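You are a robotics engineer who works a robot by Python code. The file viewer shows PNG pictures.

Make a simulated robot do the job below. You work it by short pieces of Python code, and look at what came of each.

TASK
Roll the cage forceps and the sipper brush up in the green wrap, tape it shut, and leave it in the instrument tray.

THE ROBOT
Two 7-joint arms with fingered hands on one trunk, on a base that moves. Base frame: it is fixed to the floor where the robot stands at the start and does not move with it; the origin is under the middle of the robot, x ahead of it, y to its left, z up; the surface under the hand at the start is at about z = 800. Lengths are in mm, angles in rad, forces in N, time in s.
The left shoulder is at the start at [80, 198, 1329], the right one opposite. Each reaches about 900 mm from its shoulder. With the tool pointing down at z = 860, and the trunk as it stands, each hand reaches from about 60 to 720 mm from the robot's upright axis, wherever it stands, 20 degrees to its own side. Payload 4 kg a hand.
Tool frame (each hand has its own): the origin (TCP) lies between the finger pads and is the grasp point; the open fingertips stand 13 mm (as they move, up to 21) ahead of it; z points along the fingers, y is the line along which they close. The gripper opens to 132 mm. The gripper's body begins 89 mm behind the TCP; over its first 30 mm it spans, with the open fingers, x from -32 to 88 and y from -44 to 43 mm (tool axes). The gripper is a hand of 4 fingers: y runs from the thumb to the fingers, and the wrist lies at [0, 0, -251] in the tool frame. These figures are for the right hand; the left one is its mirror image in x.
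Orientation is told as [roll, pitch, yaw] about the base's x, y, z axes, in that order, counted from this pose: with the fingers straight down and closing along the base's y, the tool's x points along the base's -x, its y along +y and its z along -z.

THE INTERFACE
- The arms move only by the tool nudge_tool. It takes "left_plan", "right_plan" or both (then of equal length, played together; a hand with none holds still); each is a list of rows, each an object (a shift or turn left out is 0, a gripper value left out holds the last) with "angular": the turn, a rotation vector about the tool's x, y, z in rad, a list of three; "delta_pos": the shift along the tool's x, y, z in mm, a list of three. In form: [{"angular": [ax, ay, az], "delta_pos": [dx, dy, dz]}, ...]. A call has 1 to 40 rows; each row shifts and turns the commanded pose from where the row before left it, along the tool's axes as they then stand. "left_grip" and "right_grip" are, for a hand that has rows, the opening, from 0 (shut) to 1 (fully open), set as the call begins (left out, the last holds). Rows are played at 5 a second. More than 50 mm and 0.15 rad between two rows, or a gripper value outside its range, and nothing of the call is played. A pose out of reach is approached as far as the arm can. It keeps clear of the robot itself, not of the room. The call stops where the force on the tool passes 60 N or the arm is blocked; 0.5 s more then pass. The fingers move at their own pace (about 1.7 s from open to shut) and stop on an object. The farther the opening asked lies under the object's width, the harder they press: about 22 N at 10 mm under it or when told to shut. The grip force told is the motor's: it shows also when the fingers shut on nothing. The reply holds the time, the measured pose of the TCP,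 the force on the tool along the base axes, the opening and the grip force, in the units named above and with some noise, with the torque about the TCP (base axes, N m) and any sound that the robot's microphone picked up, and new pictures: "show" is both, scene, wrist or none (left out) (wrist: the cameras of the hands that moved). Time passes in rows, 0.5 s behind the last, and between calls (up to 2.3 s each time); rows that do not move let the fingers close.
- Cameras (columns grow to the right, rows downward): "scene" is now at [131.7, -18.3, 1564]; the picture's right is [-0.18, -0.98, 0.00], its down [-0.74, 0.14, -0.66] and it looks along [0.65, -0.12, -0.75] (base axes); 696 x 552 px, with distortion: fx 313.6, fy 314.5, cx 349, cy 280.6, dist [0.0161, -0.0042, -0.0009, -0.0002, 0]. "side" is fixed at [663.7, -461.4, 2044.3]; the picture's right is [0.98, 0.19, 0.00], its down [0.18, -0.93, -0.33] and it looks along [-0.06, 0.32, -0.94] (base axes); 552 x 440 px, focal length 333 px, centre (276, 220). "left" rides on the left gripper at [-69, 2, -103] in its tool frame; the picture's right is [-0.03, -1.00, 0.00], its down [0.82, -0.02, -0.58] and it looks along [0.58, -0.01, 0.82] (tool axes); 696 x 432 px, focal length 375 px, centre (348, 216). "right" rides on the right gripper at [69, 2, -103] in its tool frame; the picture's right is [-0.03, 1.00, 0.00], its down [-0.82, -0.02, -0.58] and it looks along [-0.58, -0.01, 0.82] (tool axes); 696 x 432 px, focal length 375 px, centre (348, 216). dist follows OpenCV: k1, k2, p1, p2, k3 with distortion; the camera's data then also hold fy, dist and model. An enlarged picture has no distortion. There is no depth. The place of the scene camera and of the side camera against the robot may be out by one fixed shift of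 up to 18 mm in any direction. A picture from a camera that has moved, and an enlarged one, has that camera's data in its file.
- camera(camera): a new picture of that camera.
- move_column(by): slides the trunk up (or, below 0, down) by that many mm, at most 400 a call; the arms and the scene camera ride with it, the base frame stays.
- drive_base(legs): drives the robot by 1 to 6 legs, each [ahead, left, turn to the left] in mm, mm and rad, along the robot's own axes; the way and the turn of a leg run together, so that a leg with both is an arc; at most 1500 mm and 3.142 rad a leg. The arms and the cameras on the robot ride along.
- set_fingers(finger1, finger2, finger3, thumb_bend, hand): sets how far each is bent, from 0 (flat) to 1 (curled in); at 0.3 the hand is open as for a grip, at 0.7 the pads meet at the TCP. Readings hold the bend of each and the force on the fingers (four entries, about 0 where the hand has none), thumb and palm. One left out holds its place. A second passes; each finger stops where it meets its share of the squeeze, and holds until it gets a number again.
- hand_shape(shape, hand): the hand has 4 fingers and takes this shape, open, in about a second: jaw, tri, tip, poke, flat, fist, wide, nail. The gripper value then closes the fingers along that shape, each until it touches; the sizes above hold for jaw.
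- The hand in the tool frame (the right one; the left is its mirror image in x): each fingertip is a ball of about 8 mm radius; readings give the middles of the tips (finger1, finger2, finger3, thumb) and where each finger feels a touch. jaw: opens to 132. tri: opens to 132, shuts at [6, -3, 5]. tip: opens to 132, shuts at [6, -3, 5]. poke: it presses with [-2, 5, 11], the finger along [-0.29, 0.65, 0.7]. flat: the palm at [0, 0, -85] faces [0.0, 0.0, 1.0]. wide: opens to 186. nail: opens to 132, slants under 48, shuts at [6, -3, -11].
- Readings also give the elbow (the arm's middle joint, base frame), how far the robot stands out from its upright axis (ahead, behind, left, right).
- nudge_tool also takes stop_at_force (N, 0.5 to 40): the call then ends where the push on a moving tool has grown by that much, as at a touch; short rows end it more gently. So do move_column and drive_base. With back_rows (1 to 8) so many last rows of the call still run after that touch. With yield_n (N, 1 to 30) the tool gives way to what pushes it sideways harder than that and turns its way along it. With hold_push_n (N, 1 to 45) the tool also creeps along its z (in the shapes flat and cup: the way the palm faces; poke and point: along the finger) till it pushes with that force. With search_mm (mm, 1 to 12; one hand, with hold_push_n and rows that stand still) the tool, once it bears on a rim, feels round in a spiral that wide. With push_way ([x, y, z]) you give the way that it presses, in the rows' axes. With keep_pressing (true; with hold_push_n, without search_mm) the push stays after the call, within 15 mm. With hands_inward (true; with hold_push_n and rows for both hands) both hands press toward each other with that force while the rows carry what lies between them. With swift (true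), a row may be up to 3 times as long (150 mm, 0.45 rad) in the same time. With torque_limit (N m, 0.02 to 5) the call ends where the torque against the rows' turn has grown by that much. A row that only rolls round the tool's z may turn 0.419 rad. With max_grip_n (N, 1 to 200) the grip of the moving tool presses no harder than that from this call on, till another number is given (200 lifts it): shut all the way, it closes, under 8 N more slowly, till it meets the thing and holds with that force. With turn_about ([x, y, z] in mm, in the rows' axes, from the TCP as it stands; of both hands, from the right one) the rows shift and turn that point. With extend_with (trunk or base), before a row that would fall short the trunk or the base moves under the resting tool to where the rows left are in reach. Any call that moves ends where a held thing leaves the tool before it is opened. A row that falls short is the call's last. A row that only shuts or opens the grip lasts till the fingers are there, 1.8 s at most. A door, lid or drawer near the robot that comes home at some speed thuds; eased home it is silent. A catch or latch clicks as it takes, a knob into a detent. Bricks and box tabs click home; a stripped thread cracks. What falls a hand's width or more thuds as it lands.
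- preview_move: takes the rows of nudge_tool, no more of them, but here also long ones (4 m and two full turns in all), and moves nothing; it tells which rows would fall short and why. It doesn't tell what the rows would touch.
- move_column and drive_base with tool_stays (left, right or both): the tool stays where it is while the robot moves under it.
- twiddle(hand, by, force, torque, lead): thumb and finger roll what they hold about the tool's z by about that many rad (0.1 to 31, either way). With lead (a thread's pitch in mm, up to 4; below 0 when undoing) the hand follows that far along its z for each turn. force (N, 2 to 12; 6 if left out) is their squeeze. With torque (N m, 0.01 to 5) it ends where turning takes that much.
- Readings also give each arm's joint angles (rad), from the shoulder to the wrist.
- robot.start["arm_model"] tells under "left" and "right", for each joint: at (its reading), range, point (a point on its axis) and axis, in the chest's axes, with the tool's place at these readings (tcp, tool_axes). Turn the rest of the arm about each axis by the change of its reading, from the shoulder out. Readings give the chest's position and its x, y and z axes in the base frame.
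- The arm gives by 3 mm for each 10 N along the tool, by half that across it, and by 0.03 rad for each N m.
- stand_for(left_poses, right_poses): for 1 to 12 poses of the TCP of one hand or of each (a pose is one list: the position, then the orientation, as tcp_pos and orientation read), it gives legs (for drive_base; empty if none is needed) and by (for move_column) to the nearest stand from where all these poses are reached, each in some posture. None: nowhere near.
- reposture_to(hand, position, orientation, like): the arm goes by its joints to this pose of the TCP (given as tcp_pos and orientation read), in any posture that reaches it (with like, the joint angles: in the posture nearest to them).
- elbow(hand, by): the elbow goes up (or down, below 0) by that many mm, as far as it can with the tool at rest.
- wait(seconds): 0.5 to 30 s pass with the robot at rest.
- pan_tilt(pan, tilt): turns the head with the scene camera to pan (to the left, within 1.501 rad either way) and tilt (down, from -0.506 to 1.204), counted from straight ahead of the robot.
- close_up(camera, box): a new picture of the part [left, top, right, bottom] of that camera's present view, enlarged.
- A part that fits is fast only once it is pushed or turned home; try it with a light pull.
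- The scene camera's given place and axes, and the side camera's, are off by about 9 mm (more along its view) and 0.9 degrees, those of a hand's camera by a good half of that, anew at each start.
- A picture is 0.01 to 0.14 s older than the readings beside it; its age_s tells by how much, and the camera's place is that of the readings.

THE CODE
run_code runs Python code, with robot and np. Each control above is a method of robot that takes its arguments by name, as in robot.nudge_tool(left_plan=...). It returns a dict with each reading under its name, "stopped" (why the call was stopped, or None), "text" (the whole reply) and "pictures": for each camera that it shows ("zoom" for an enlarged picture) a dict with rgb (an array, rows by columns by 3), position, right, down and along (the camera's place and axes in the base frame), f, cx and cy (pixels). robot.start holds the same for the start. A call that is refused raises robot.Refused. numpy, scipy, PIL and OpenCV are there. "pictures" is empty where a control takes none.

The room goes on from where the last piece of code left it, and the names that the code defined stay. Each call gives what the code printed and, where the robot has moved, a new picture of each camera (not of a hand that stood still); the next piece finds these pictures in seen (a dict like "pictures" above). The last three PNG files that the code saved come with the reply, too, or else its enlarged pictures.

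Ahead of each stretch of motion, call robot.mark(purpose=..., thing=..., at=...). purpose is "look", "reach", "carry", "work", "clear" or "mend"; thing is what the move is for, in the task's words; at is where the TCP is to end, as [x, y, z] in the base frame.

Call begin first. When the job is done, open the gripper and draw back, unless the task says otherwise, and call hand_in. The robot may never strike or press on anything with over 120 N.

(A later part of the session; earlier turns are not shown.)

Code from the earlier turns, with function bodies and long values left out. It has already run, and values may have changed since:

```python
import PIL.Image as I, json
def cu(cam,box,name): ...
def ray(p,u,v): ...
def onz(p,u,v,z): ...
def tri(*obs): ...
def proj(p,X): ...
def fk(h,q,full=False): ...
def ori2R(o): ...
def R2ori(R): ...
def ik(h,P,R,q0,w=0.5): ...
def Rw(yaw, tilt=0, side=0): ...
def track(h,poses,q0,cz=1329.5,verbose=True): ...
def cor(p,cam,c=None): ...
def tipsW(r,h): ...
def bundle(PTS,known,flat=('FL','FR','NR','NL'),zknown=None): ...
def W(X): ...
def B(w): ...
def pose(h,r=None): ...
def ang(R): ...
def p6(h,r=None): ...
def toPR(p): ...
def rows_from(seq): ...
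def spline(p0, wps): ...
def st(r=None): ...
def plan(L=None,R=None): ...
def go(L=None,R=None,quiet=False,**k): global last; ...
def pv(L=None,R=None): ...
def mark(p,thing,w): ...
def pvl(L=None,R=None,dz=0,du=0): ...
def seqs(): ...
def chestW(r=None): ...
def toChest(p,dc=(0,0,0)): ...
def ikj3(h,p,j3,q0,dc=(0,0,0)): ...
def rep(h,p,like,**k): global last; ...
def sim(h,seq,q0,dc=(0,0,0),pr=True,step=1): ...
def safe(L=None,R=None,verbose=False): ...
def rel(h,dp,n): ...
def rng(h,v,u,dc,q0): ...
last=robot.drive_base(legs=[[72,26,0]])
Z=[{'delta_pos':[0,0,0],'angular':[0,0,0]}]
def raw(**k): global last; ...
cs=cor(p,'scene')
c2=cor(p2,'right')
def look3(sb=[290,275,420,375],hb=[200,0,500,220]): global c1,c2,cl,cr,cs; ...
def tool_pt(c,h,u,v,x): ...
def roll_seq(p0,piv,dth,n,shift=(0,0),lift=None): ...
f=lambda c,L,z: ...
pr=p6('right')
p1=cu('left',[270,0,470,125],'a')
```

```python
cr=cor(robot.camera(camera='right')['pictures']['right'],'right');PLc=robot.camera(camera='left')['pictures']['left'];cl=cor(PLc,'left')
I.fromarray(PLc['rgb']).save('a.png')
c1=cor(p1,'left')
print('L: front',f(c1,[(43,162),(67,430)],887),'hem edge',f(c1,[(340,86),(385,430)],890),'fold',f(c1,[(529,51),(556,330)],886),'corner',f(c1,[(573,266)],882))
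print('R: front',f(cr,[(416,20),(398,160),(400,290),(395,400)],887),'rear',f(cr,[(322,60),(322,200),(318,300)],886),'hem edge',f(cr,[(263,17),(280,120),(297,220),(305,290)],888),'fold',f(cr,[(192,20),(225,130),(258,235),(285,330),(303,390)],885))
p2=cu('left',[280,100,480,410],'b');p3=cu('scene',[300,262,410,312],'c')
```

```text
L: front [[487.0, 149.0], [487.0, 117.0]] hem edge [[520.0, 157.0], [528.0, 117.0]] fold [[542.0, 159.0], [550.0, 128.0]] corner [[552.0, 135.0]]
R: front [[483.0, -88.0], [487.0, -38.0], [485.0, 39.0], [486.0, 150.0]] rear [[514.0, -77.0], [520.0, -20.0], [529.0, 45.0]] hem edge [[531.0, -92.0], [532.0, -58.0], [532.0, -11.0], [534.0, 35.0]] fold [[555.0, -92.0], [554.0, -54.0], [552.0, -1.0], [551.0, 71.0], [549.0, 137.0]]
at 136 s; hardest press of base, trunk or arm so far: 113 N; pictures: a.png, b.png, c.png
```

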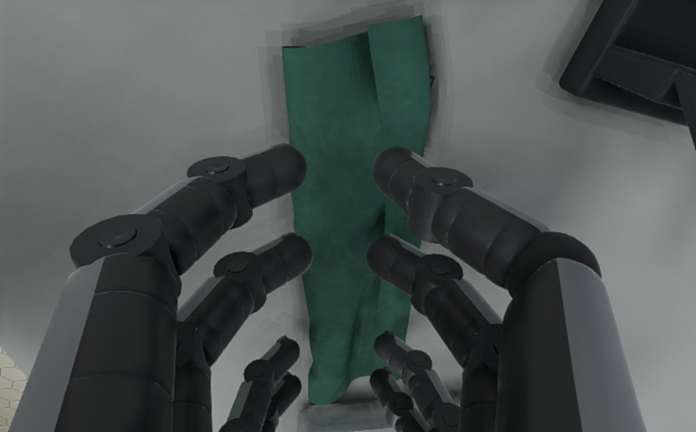

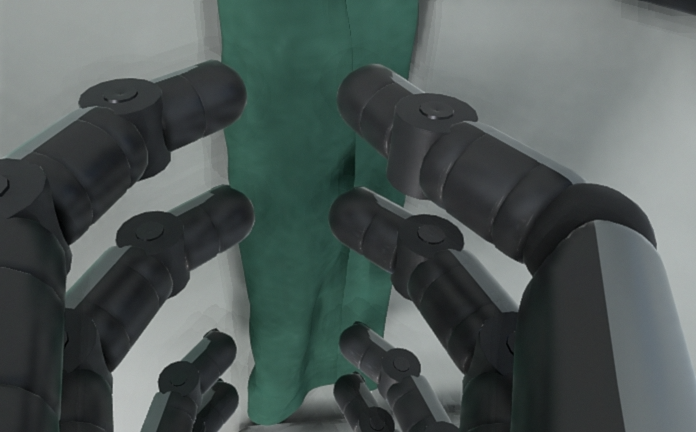

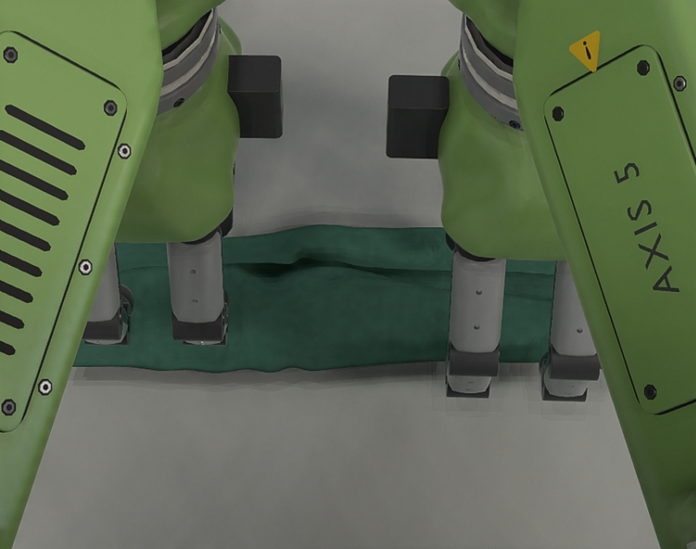

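```python
mark('mend','green wrap',[536,-56,895])
RW=[(4,[536,-56,903,90,0,0])]
if safe(None,RW): go(R=RW,right_grip=0.03,quiet=True)
go(R=rel('right',np.array([536,-56,893,90,0,0])-p6('right'),6),stop_at_force=2)
last=robot.set_fingers(finger3=0.48,thumb_bend=0.48,hand='right');st()
p1=cu('right',[100,0,500,260],'a')
```

```text
right J3y 187 J4 minx 220 miny 154 err 0.0 end q [-0.24  0.27  0.35  1.21  2.3   2.31 -0.61]
t 138.4 stopped stopped in row 2 (right hand): the force on the tool changed by as much as was asked; the commanded pose now lies on the row's line, as far along as the tool got
l [504.73 100.79 945.    88.99  -5.1   -0.15] F [ 0.44 -0.09 -0.4 ] w 20.5 g 0.0 ff [0.1, 0.0, 0.1, 0.0, 0.0, 0.0]
   tips [[487.9, 118.9, 937.5], [487.0, 83.6, 938.3], [522.8, 83.1, 942.2], [522.8, 117.8, 941.6]] tz 5.1
r [535.77 -52.96 906.5   89.95  -0.23  -0.  ] F [ 1.48 -0.13  4.5 ] w 7.7 g 9.4 ff [7.0, 9.2, 1.2, 0.1, 2.9, 0.0]
   tips [[527.7, -71.3, 901.9], [527.7, -35.5, 903.5], [544.1, -34.9, 903.1], [544.0, -71.8, 902.3]] tz 3.8
["right joints allow a turn about the tool's z of: [3.665, -2.443]", 'hardest press of base, trunk or arm so far: 113 N', 'stops so far: 3', "stopped in row 2 (right hand): the force on the tool changed by as much as was asked; the commanded pose now lies on the row's line, as far along as the tool got"]
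t 139.8 stopped None
l [504.82 100.81 944.9   88.99  -5.1   -0.15] F [-0.34 -0.29  0.2 ] w 20.5 g 0.0 ff [0.0, 0.0, 0.0, 0.0, 0.0, 0.0]
   tips [[488.0, 118.9, 937.4], [487.1, 83.6, 938.2], [522.9, 83.1, 942.1], [522.9, 117.8, 941.5]] tz 5.1
r [535.68 -53.81 904.1   89.84  -0.11  -0.  ] F [0.39 0.1  1.8 ] w 28.3 g 0.8 ff [0.1, 0.6, 0.1, 0.1, 0.1, 0.1]
   tips [[527.5, -72.1, 899.5], [527.6, -36.3, 901.1], [557.5, -36.1, 900.2], [571.0, -73.2, 899.6]] tz 4.0
['hardest press of base, trunk or arm so far: 113 N', 'stops so far: 3']
at 140 s; hardest press of base, trunk or arm so far: 113 N; pictures: scene, right, side, a.png
```

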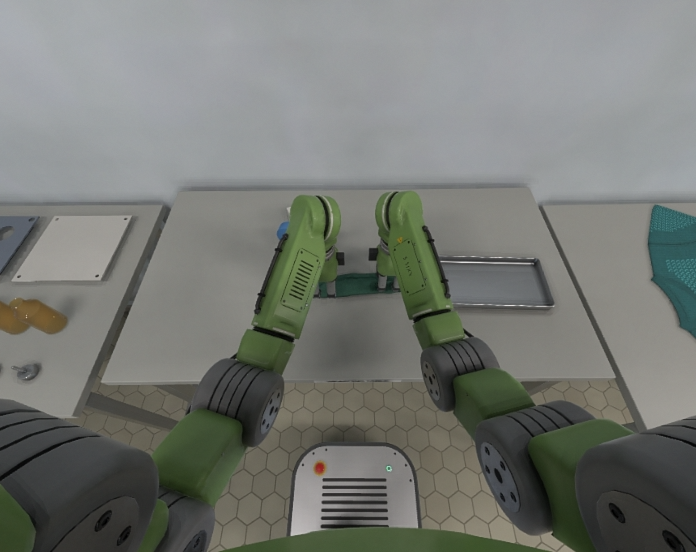

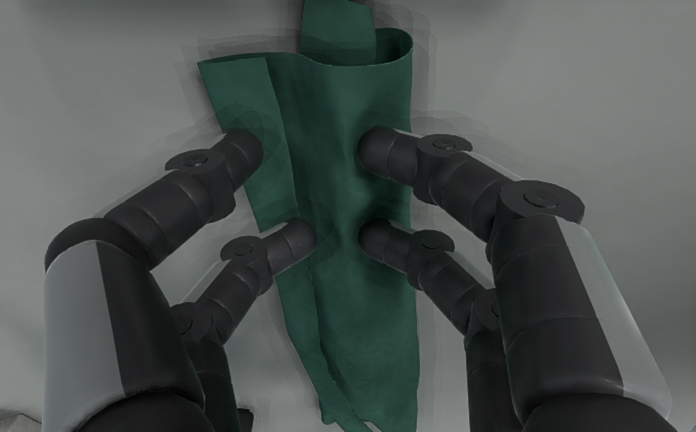

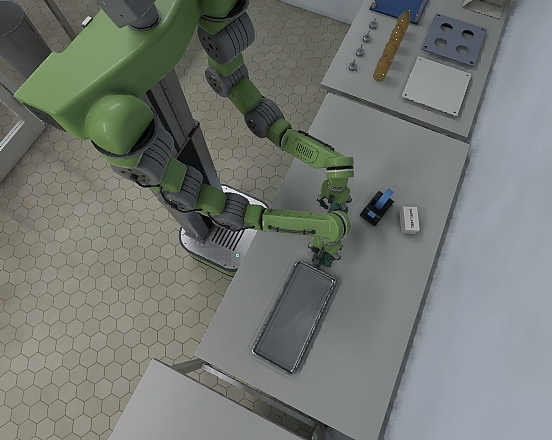

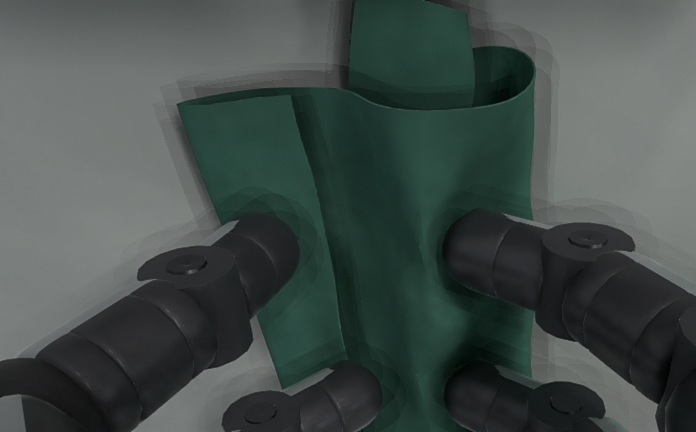

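```python
pr=p6('right');mark('mend','green wrap',pr+[10,0,40,0,0,0])
go(R=[(2,pr+[0,0,15,0,0,0]),(3,pr+[10,0,42,0,0,0])],right_grip=0.2)
look3(sb=[290,250,420,330],hb=[160,0,560,260])
```

```text
t 141.5 stopped None
l [505.04 100.77 944.9   88.99  -5.1   -0.15] F [-0.37  0.63 -0.8 ] w 20.5 g 0.1 ff [0.0, 0.0, 0.0, 0.0, 0.0, 0.1]
   tips [[488.3, 118.9, 937.4], [487.4, 83.6, 938.2], [523.2, 83.0, 942.1], [523.1, 117.7, 941.5]] tz 5.1
r [546.05 -54.72 945.4   89.84  -0.11  -0.  ] F [-0.26 -0.17  0.1 ] w 26.7 g 0.1 ff [0.1, 0.1, 0.0, 0.0, 0.0, 0.0]
   tips [[525.4, -72.7, 940.0], [525.3, -37.2, 940.5], [567.0, -36.6, 941.0], [566.8, -73.9, 939.7]] tz 5.1
["right joints allow a turn about the tool's z of: [3.84, -2.443]", 'hardest press of base, trunk or arm so far: 113 N', 'stops so far: 3']
at 142 s; hardest press of base, trunk or arm so far: 113 N; pictures: scene, right, side, a.png, b.png, c.png
```

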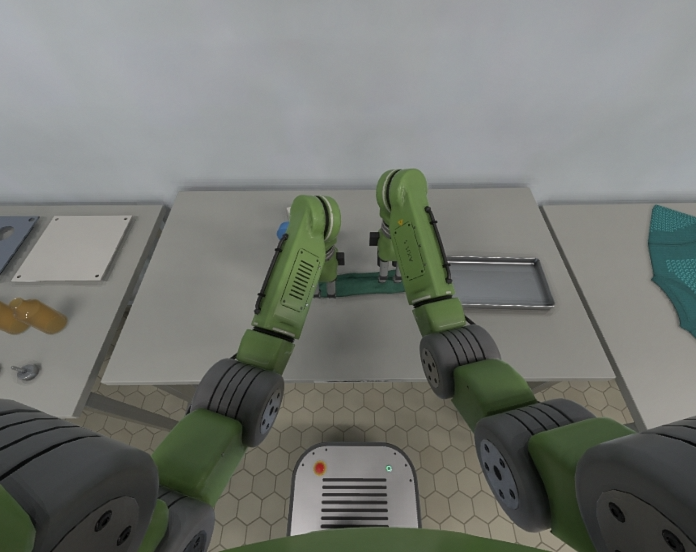

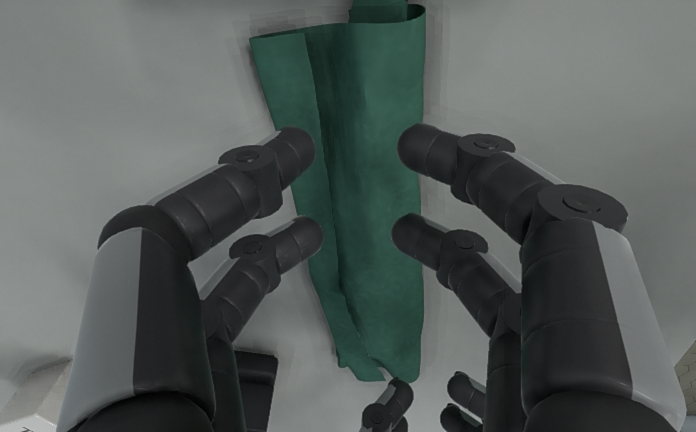

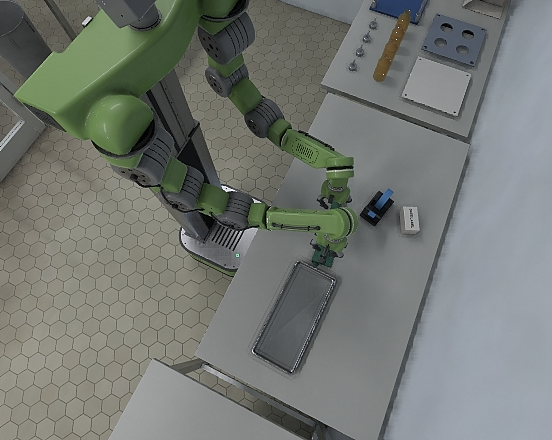

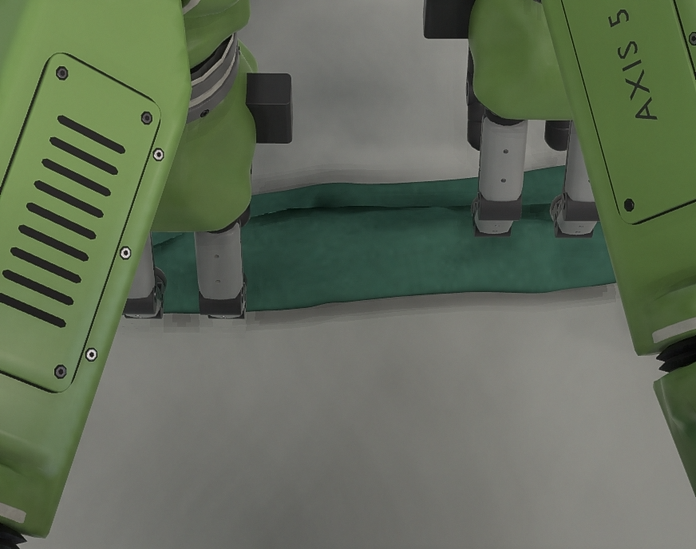

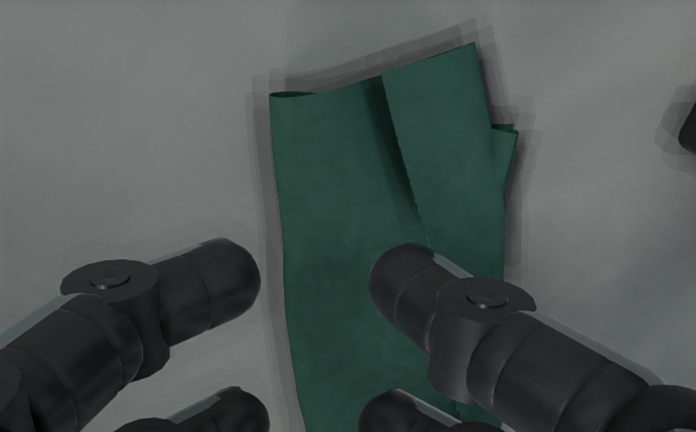

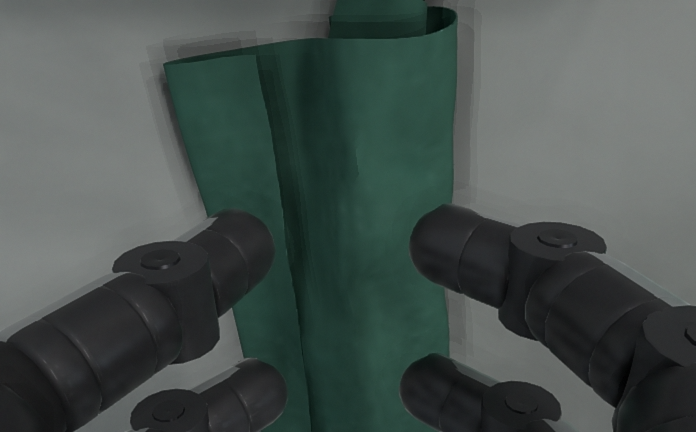

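```python
cr=cor(robot.camera(camera='right')['pictures']['right'],'right')
print('R: front',f(c2,[(457,20),(453,195),(447,330)],889),'rear',f(c2,[(335,60),(352,170),(352,330)],893),'hem edge',f(c2,[(257,55),(279,190),(297,330),(308,425)],887),'fold',f(c2,[(165,63),(207,215),(243,355)],885))
print('inner end',f(c2,[(333,5),(427,5)],885))
print('L: front',f(c1,[(270,95),(284,250),(296,430)],887),'hem edge',f(c1,[(381,75),(428,240)],890),'fold',f(c1,[(475,43),(503,260),(502,420)],887),'peek',f(c1,[(517,131)],883))
print('scene front',f(cs,[(250,310),(350,302),(450,293),(600,284)],886),'fold',f(cs,[(255,194),(340,183),(470,178),(560,166)],887),'hem edge',f(cs,[(255,216),(340,207),(470,207)],890))
p3=cu('side',[305,243,341,272],'a')
```

```text
R: front [[518.0, -105.0], [515.0, -62.0], [513.0, -18.0]] rear [[546.0, -98.0], [543.0, -71.0], [543.0, -21.0]] hem edge [[565.0, -99.0], [563.0, -64.0], [560.0, -18.0], [559.0, 24.0]] fold [[589.0, -97.0], [584.0, -57.0], [579.0, -7.0]]
inner end [[547.0, -109.0], [524.0, -108.0]]
L: front [[500.0, 145.0], [501.0, 104.0], [503.0, 37.0]] hem edge [[526.0, 150.0], [541.0, 107.0]] fold [[548.0, 156.0], [565.0, 98.0], [576.0, 35.0]] peek [[564.0, 134.0]]
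scene front [[505.0, 77.0], [509.0, 28.0], [514.0, -21.0], [519.0, -95.0]] fold [[572.0, 77.0], [579.0, 33.0], [582.0, -34.0], [589.0, -81.0]] hem edge [[557.0, 76.0], [562.0, 33.0], [562.0, -33.0]]
at 142 s; hardest press of base, trunk or arm so far: 113 N; pictures: a.png
```

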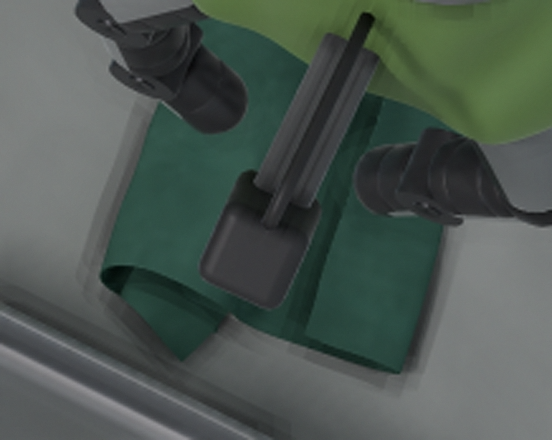

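```python
import inspect
st()
```

```text
t 141.5 stopped None
l [505.04 100.77 944.9   88.99  -5.1   -0.15] F [-0.37  0.63 -0.8 ] w 20.5 g 0.1 ff [0.0, 0.0, 0.0, 0.0, 0.0, 0.1]
   tips [[488.3, 118.9, 937.4], [487.4, 83.6, 938.2], [523.2, 83.0, 942.1], [523.1, 117.7, 941.5]] tz 5.1
r [546.05 -54.72 945.4   89.84  -0.11  -0.  ] F [-0.26 -0.17  0.1 ] w 26.7 g 0.1 ff [0.1, 0.1, 0.0, 0.0, 0.0, 0.0]
   tips [[525.4, -72.7, 940.0], [525.3, -37.2, 940.5], [567.0, -36.6, 941.0], [566.8, -73.9, 939.7]] tz 5.1
["right joints allow a turn about the tool's z of: [3.84, -2.443]", 'hardest press of base, trunk or arm so far: 113 N', 'stops so far: 3']
at 142 s; hardest press of base, trunk or arm so far: 113 N; pictures: none, as the robot has not moved
```

```python
import PIL.Image as I
r=robot.camera(camera='scene');I.fromarray(r['pictures']['scene']['rgb']).save('s0.png')
cs=cor(cu('scene',[290,275,420,375],'a'),'scene')
r=robot.camera(camera='side');I.fromarray(r['pictures']['side']['rgb']).save('s1.png')
```

```text
at 142 s; hardest press of base, trunk or arm so far: 113 N; pictures: s0.png, a.png, s1.png
```

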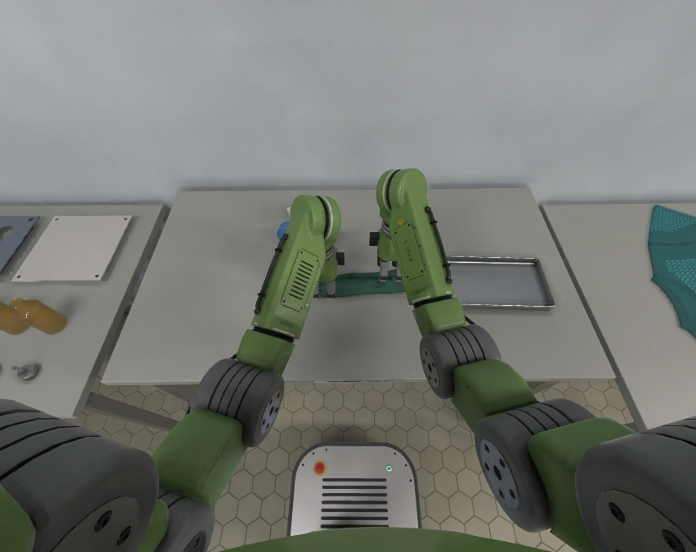

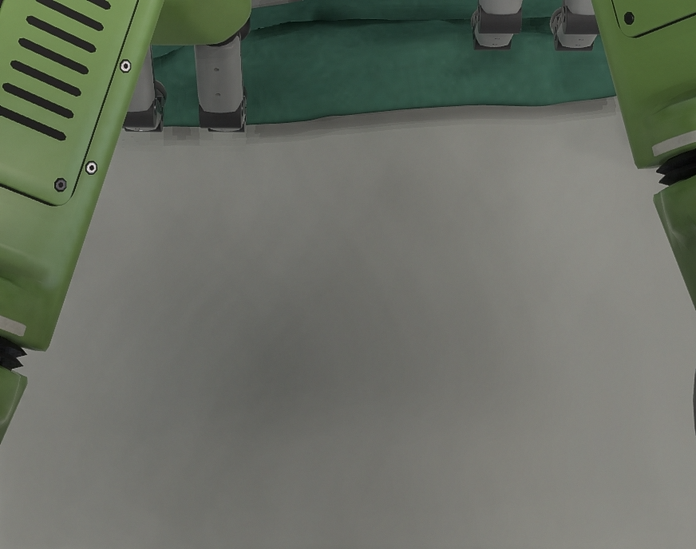

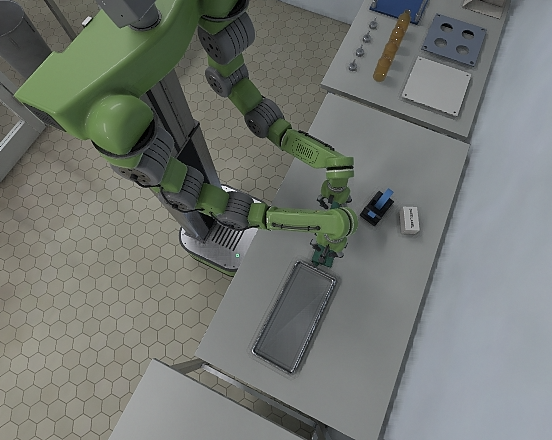

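```python
cs=cor(cu('scene',[305,235,425,325],'a'),'scene')
r=robot.camera(camera='left');I.fromarray(r['pictures']['left']['rgb']).save('b.png');cl=cor(r['pictures']['left'],'left')
r=robot.camera(camera='right');I.fromarray(r['pictures']['right']['rgb']).save('c.png');cr=cor(r['pictures']['right'],'right')
```

```text
at 142 s; hardest press of base, trunk or arm so far: 113 N; pictures: a.png, b.png, c.png
```

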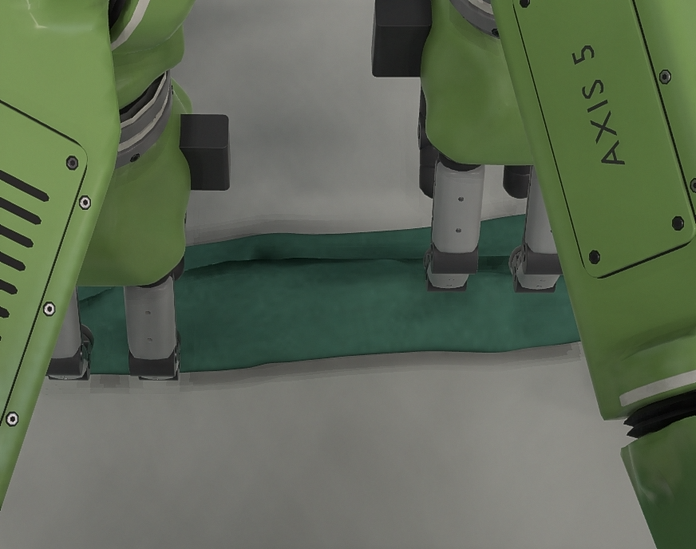

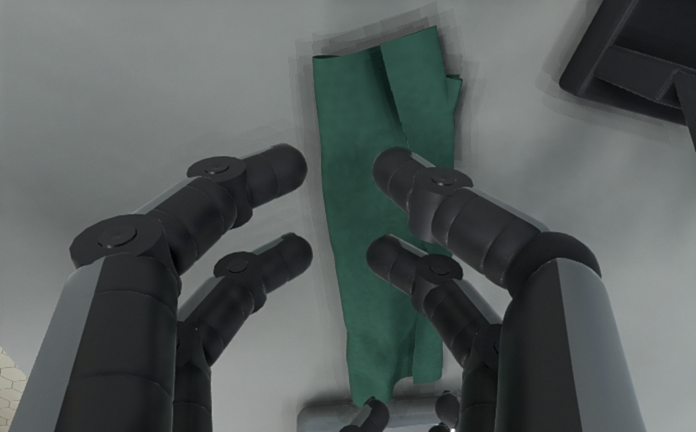

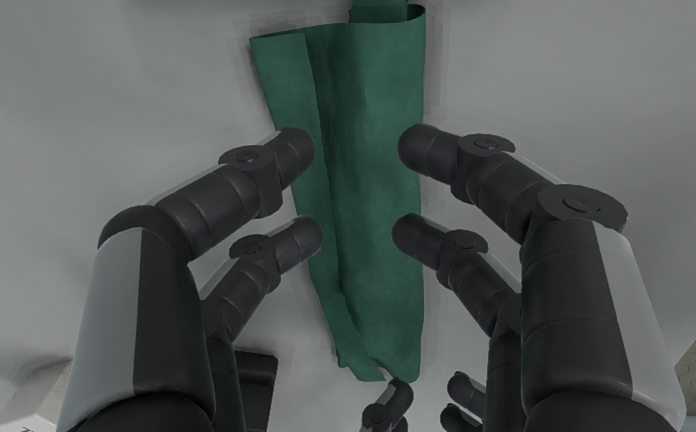

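```python
c1=cor(cu('left',[230,10,530,300],'b'),'left');c2=cor(cu('right',[200,0,500,300],'c'),'right')
print(c1['rgb'].shape if 'rgb' in c1 else c1.keys())
```

```text
(432, 696, 3)
at 142 s; hardest press of base, trunk or arm so far: 113 N; pictures: b.png, c.png
```

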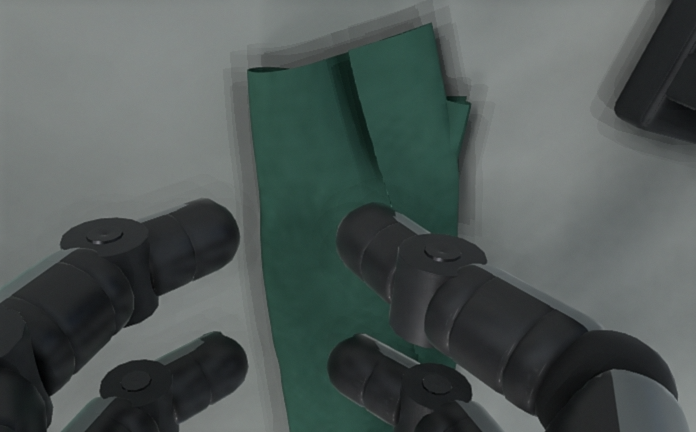

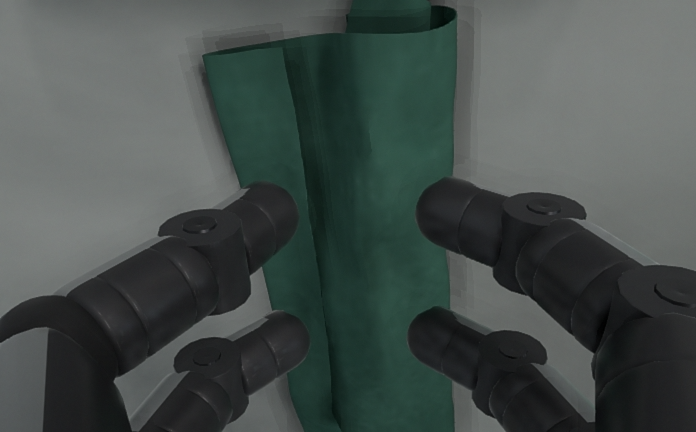

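```python
for z in (886,895):
    print(z,'L hemfold',f(c1,[(432,24),(448,120),(458,170),(458,230),(457,370)],z))
    print(z,'L hemedge',f(c1,[(349,52),(365,120),(385,190),(410,355)],z))
    print(z,'L front',f(c1,[(248,70),(258,200),(270,330),(288,430)],z))
    print(z,'R hemfold',f(c2,[(204,55),(222,125),(245,190),(275,310),(292,400)],z))
    print(z,'R hemedge',f(c2,[(284,48),(295,130),(312,230),(325,310),(333,420)],z))
    print(z,'R slope top',f(c2,[(345,60),(365,130),(370,200),(360,300)],z))
    print(z,'R front',f(c2,[(457,15),(454,150),(448,280),(452,420)],z))
```

```text
886 L hemfold [[548.0, 155.0], [557.0, 130.0], [563.0, 114.0], [566.0, 93.0], [577.0, 30.0]]
886 L hemedge [[527.0, 149.0], [532.0, 131.0], [540.0, 109.0], [557.0, 40.0]]
886 L front [[499.0, 145.0], [501.0, 107.0], [503.0, 56.0], [509.0, 2.0]]
886 R hemfold [[589.0, -97.0], [587.0, -77.0], [583.0, -56.0], [578.0, -6.0], [576.0, 43.0]]
886 R hemedge [[565.0, -98.0], [564.0, -75.0], [561.0, -40.0], [559.0, -6.0], [558.0, 56.0]]
886 R slope top [[548.0, -95.0], [543.0, -74.0], [541.0, -51.0], [545.0, -10.0]]
886 R front [[517.0, -105.0], [515.0, -67.0], [512.0, -18.0], [504.0, 57.0]]
895 L hemfold [[546.0, 157.0], [554.0, 133.0], [559.0, 118.0], [563.0, 98.0], [573.0, 39.0]]
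895 L hemedge [[525.0, 151.0], [530.0, 133.0], [538.0, 113.0], [554.0, 48.0]]
895 L front [[499.0, 147.0], [501.0, 111.0], [503.0, 63.0], [509.0, 12.0]]
895 R hemfold [[586.0, -99.0], [584.0, -80.0], [581.0, -60.0], [576.0, -13.0], [574.0, 34.0]]
895 R hemedge [[564.0, -100.0], [563.0, -78.0], [560.0, -45.0], [558.0, -12.0], [557.0, 46.0]]
895 R slope top [[548.0, -96.0], [543.0, -77.0], [541.0, -55.0], [545.0, -16.0]]
895 R front [[519.0, -106.0], [516.0, -71.0], [514.0, -24.0], [507.0, 47.0]]
at 142 s; hardest press of base, trunk or arm so far: 113 N; pictures: none, as the robot has not moved
```

```python
L=[(3,[540,85,930,98,7,0]),(2,[546.5,82,914,99,9,0])]
R=[(3,[559,-54,930,96,6,0]),(2,[562,-54,914,97,8,0])]
if safe(L,R):
    mark('mend','green wrap',[546,82,900])
    go(L,R,left_grip=0.18,right_grip=0.18)
    c1=cor(cu('left',[230,10,530,300],'b'),'left');c2=cor(cu('right',[200,0,500,300],'c'),'right')
```

```text
left J3y 181 J4 minx 195 miny 136 err 0.0 end q [-0.28  0.37  0.69  0.55  2.4   2.21 -0.34]
right J3y 180 J4 minx 257 miny 149 err 0.0 end q [-0.21  0.51  0.29  0.92  2.29  2.36 -0.78]
t 143.1 stopped None
l [545.64  81.93 912.3   99.29   8.83   0.01] F [0.1  0.03 0.  ] w 23.5 g 0.1 ff [0.1, 0.0, 0.0, 0.1, 0.0, 0.1]
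   tips [[522.5, 96.5, 909.9], [527.5, 61.1, 910.1], [567.4, 67.3, 903.6], [562.1, 102.7, 904.6]] tz 5.3
r [561.37 -53.6  915.    97.11   8.12  -0.15] F [-0.32  0.43 -0.1 ] w 23.6 g 0.2 ff [0.0, 0.0, 0.0, 0.0, 0.1, 0.1]
   tips [[543.9, -74.1, 912.1], [539.4, -37.1, 912.8], [577.9, -33.3, 906.6], [582.4, -70.5, 906.8]] tz 5.4
["left joints allow a turn about the tool's z of: [2.793, -3.491]", "right joints allow a turn about the tool's z of: [3.84, -2.269]", 'hardest press of base, trunk or arm so far: 113 N', 'stops so far: 3']
at 143 s; hardest press of base, trunk or arm so far: 113 N; pictures: scene, right, left, side, b.png, c.png
```

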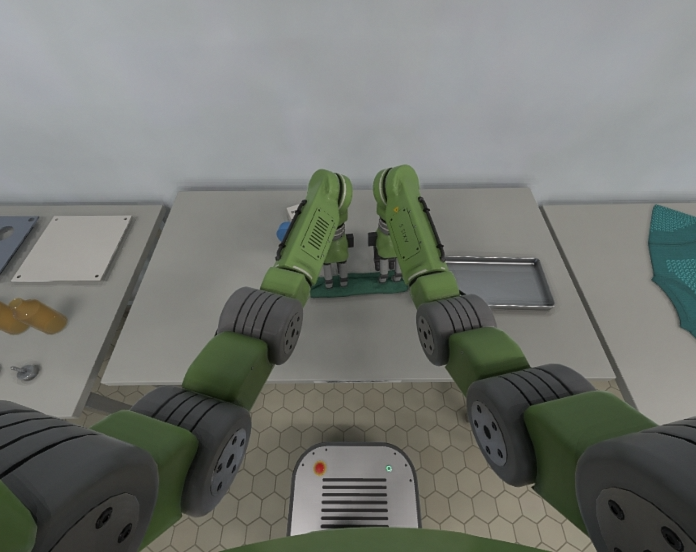

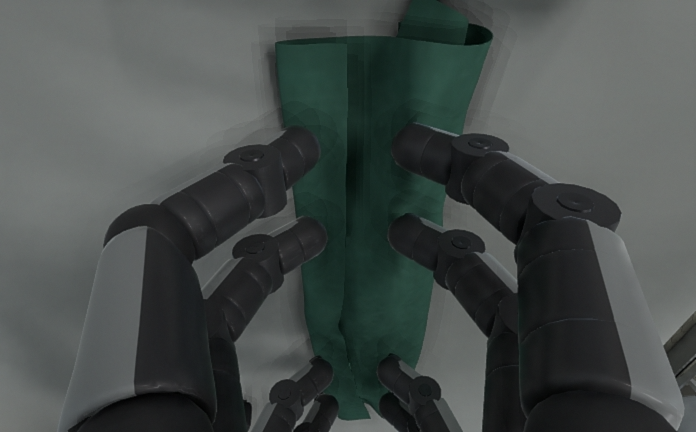

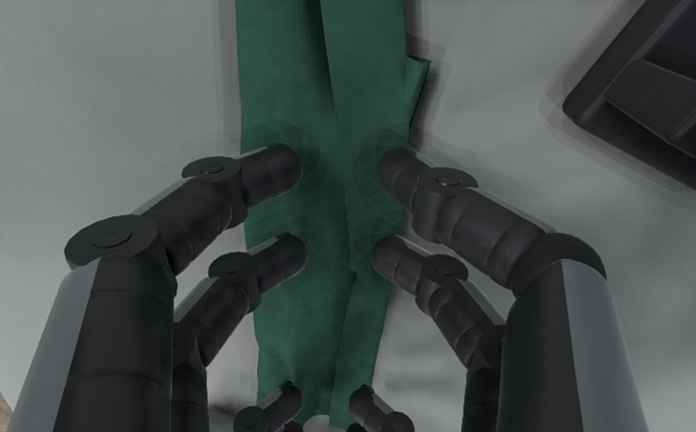

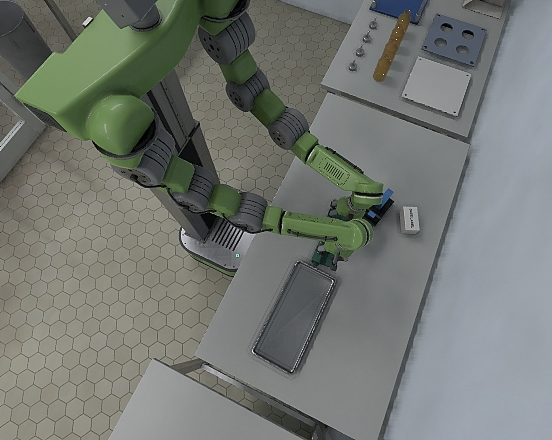

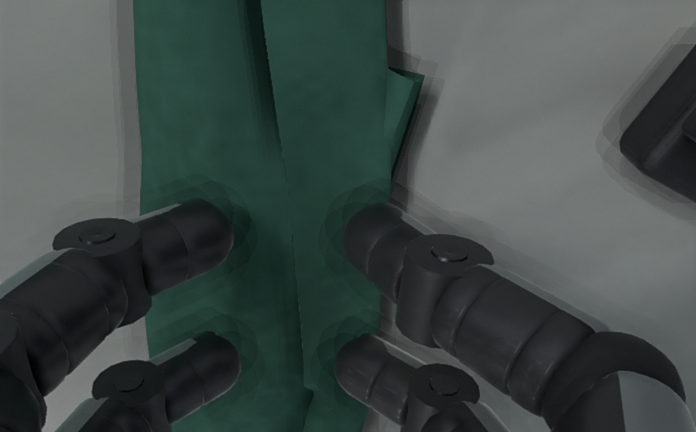

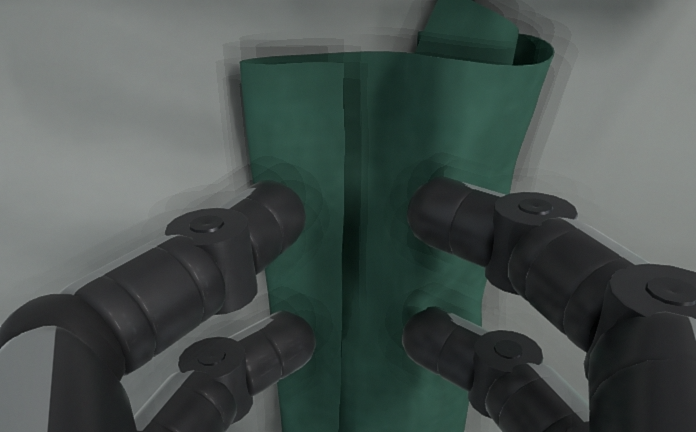

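```python
raw(left_plan=Z*5,right_plan=Z*5,hold_push_n=4)
c1=cor(cu('left',[230,10,530,300],'b'),'left');c2=cor(cu('right',[200,0,500,300],'c'),'right')
```

```text
t 144.6 stopped None
l [544.98  81.66 905.4   99.29   8.83   0.01] F [ 0.1  -0.39 -0.1 ] w 23.5 g 0.1 ff [0.0, 0.0, 0.0, 0.1, 0.0, 0.0]
   tips [[521.8, 96.2, 903.0], [526.9, 60.9, 903.2], [566.8, 67.1, 896.7], [561.5, 102.5, 897.7]] tz 5.3
r [559.86 -52.96 907.6   97.04   8.05  -0.24] F [-0.07 -0.53  3.3 ] w 23.6 g 0.1 ff [0.0, 0.0, 0.1, 0.0, 0.0, 0.0]
   tips [[542.4, -73.4, 904.7], [537.9, -36.5, 905.4], [576.4, -32.7, 899.2], [580.9, -69.9, 899.4]] tz 5.4
["left joints allow a turn about the tool's z of: [2.793, -3.491]", "right joints allow a turn about the tool's z of: [3.665, -2.269]", 'hardest press of base, trunk or arm so far: 113 N', 'stops so far: 3']
at 145 s; hardest press of base, trunk or arm so far: 113 N; pictures: scene, right, left, side, b.png, c.png
```

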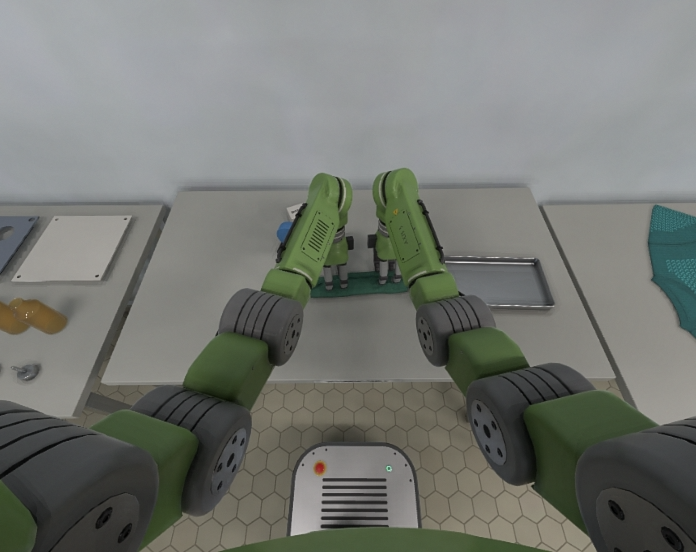

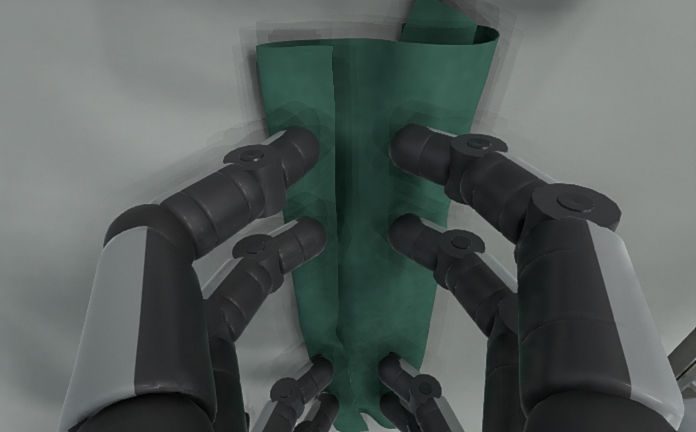

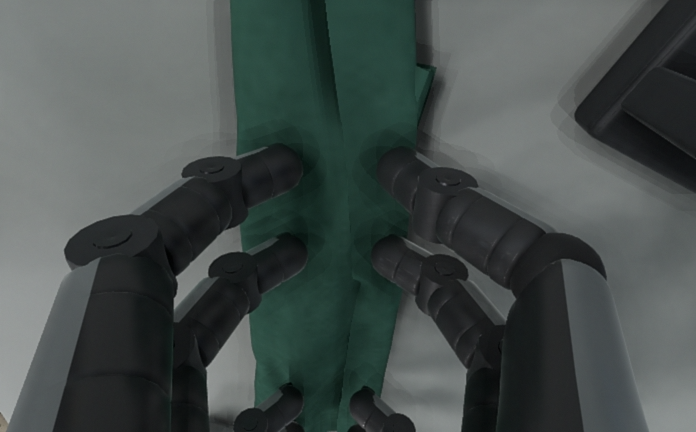

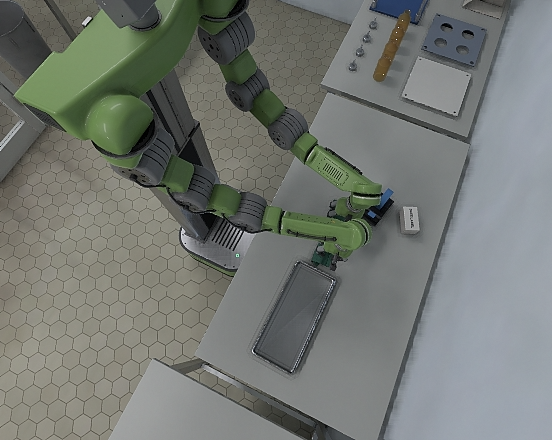

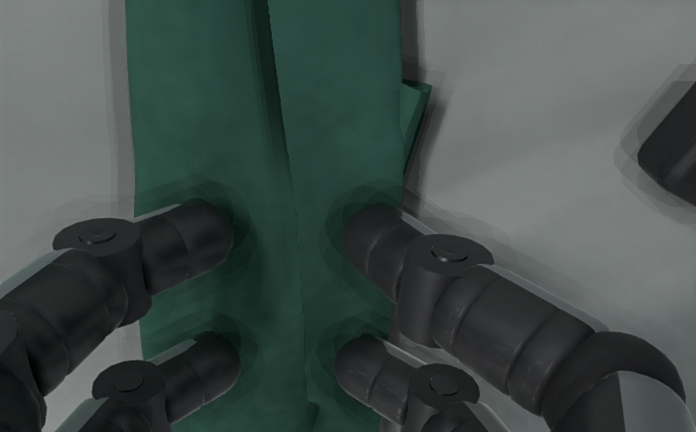

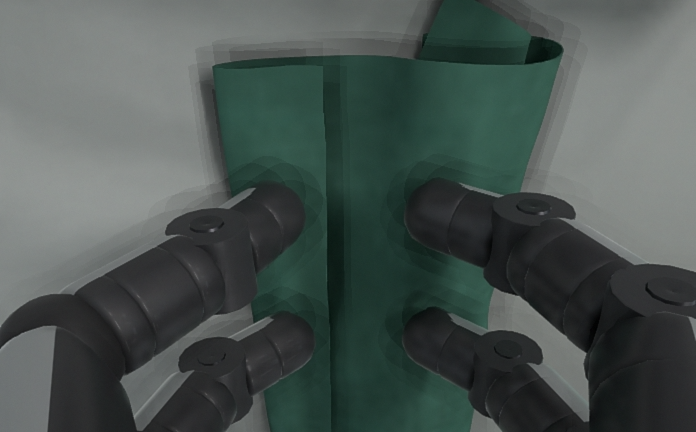

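```python
L=[(6,p6('left')+[3,0,-4,0,0,0]),(3,p6('left')+[3,0,-4,0,0,0])]
R=[(6,p6('right')+[9,1,-5,0,-2,0]),(3,p6('right')+[9,1,-6,0,-2,0])]
go(L,R,hold_push_n=3.5)
c1=cor(cu('left',[230,10,530,300],'b'),'left');c2=cor(cu('right',[200,0,500,300],'c'),'right')
print([ (k,last[k]) for k in last if 'touch' in k or 'torque' in k])
```

```text
t 146.9 stopped None
l [548.53  81.55 900.1   99.13   9.     0.07] F [-0.1  -0.03  3.  ] w 24.4 g 0.0 ff [0.6, 0.0, 0.1, 0.1, 0.0, 0.1]
   tips [[525.0, 96.2, 898.7], [530.3, 60.8, 898.0], [570.2, 66.9, 891.3], [565.0, 102.3, 892.3]] tz 5.1
r [569.16 -51.77 907.1   97.11   6.3    0.08] F [ 0.32 -0.43  3.8 ] w 23.6 g 0.1 ff [0.0, 0.0, 0.0, 0.0, 0.0, 0.0]
   tips [[551.1, -72.4, 903.2], [547.2, -36.1, 904.7], [585.9, -31.4, 899.3], [590.4, -68.7, 899.5]] tz 5.4
["left joints allow a turn about the tool's z of: [2.793, -3.316]", "right joints allow a turn about the tool's z of: [3.665, -2.443]", 'hardest press of base, trunk or arm so far: 113 N', 'stops so far: 3']
[('left_touch', [[-14.2, 19.0, 14.3], None, None, None])]
at 147 s; hardest press of base, trunk or arm so far: 113 N; pictures: scene, right, left, side, b.png, c.png
```

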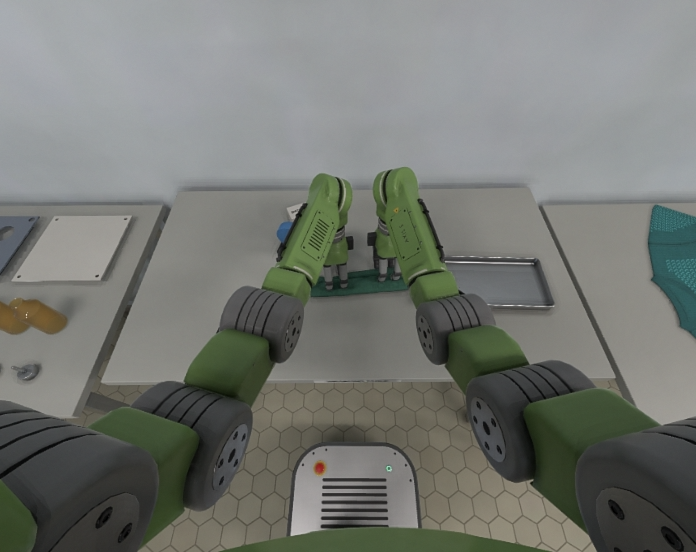

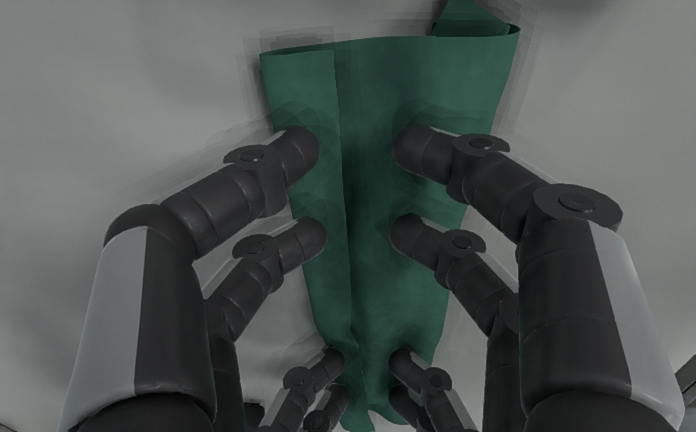

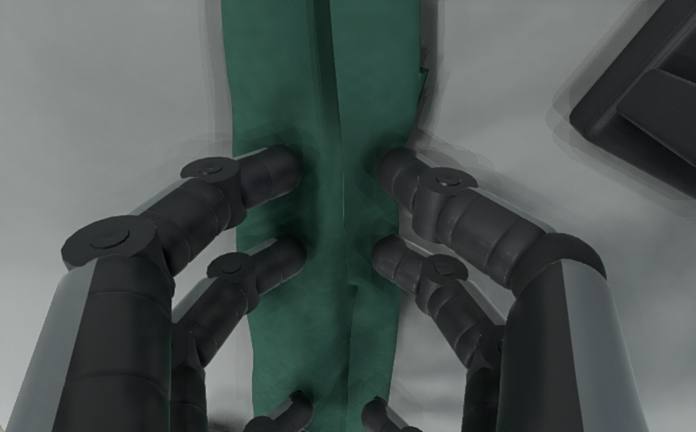

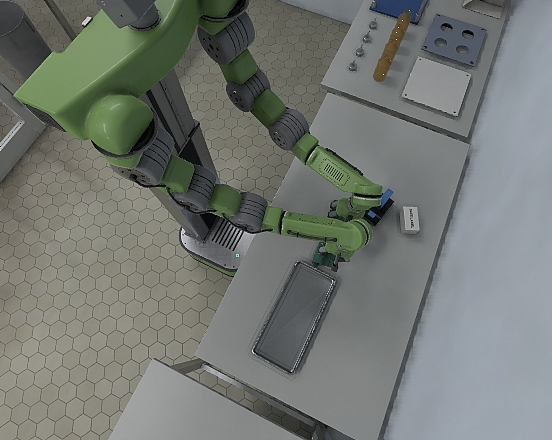

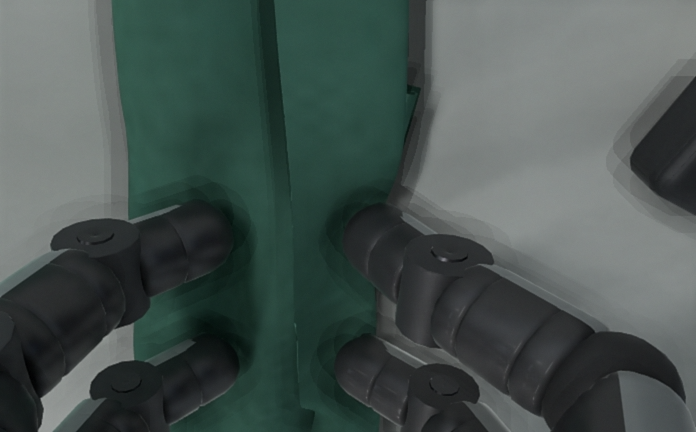

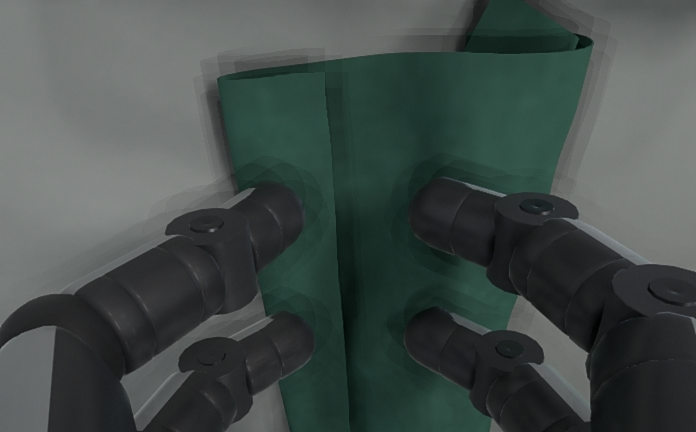

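```python
for z in (886,892):
    print(z,'R hemfold',f(c2,[(218,78),(226,130),(236,185),(264,290),(290,420)],z))
    print(z,'R hemedge',f(c2,[(326,73),(331,150),(338,240),(346,330)],z))
    print(z,'R front',f(c2,[(593,42),(560,170),(520,290)],z))
    print(z,'R inner',f(c2,[(465,52),(490,0),(577,37),(520,0)],z))
    print(z,'L hemfold',f(c1,[(408,0),(407,100),(400,170),(393,205),(378,290),(377,330)],z))
    print(z,'L hemedge',f(c1,[(274,0),(289,170),(297,330),(315,412)],z))
```

```text
886 R hemfold [[602.0, -94.0], [601.0, -82.0], [599.0, -69.0], [592.0, -37.0], [583.0, 18.0]]
886 R hemedge [[578.0, -96.0], [576.0, -79.0], [572.0, -54.0], [567.0, -22.0]]
886 R front [[518.0, -107.0], [515.0, -77.0], [515.0, -38.0]]
886 R inner [[547.0, -103.0], [544.0, -113.0], [522.0, -108.0], [538.0, -114.0]]
886 L hemfold [[558.0, 149.0], [562.0, 132.0], [565.0, 118.0], [566.0, 110.0], [569.0, 88.0], [571.0, 76.0]]
886 L hemedge [[533.0, 145.0], [542.0, 112.0], [551.0, 70.0], [562.0, 42.0]]
892 R hemfold [[602.0, -95.0], [600.0, -84.0], [599.0, -71.0], [592.0, -41.0], [583.0, 11.0]]
892 R hemedge [[579.0, -98.0], [577.0, -81.0], [573.0, -57.0], [568.0, -27.0]]
892 R front [[521.0, -108.0], [519.0, -79.0], [518.0, -43.0]]
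892 R inner [[550.0, -104.0], [547.0, -114.0], [525.0, -109.0], [540.0, -115.0]]
892 L hemfold [[557.0, 150.0], [562.0, 134.0], [565.0, 120.0], [565.0, 113.0], [568.0, 91.0], [571.0, 80.0]]
892 L hemedge [[534.0, 145.0], [542.0, 115.0], [551.0, 74.0], [561.0, 48.0]]
at 147 s; hardest press of base, trunk or arm so far: 113 N; pictures: none, as the robot has not moved
```

```python
R=[(1,[570,-54,914,97,5,0]),(2,[577,-85,914,97,1,0]),(2,[577.5,-88,900,97,0,0])]
if safe(None,R):
    go(None,R,quiet=True)
    go(None,rel('right',[0,0,-9,0,0,0],5),stop_at_force=2.5)
    c2=cor(cu('right',[200,0,500,300],'c'),'right')
```

```text
right J3y 179 J4 minx 278 miny 147 err 0.0 end q [-0.16  0.42  0.28  1.05  2.37  2.19 -0.73]
t 149.9 stopped stopped in row 5 (right hand): the force on the tool changed by as much as was asked; the commanded pose now lies on the row's line, as far along as the tool got
l [547.7   81.54 902.8   99.13   9.12   0.05] F [ 0.17 -0.26  0.5 ] w 23.9 g 0.1 ff [0.0, 0.0, 0.0, 0.0, 0.0, 0.0]
   tips [[524.2, 96.2, 901.4], [529.5, 60.8, 900.7], [569.4, 66.9, 893.9], [564.2, 102.3, 895.0]] tz 5.1
r [577.96 -88.95 895.5   96.94   0.01   0.06] F [ 0.2  -0.36  2.4 ] w 23.3 g 0.0 ff [0.0, 0.1, 0.0, 0.0, 0.1, 0.0]
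   tips [[560.4, -109.5, 889.7], [556.4, -73.2, 890.7], [594.4, -68.8, 890.3], [599.9, -105.9, 890.3]] tz 5.2
["right joints allow a turn about the tool's z of: [3.665, -2.269]", 'hardest press of base, trunk or arm so far: 113 N', 'stops so far: 3', "stopped in row 5 (right hand): the force on the tool changed by as much as was asked; the commanded pose now lies on the row's line, as far along as the tool got"]
at 150 s; hardest press of base, trunk or arm so far: 113 N; pictures: scene, right, side, c.png
```

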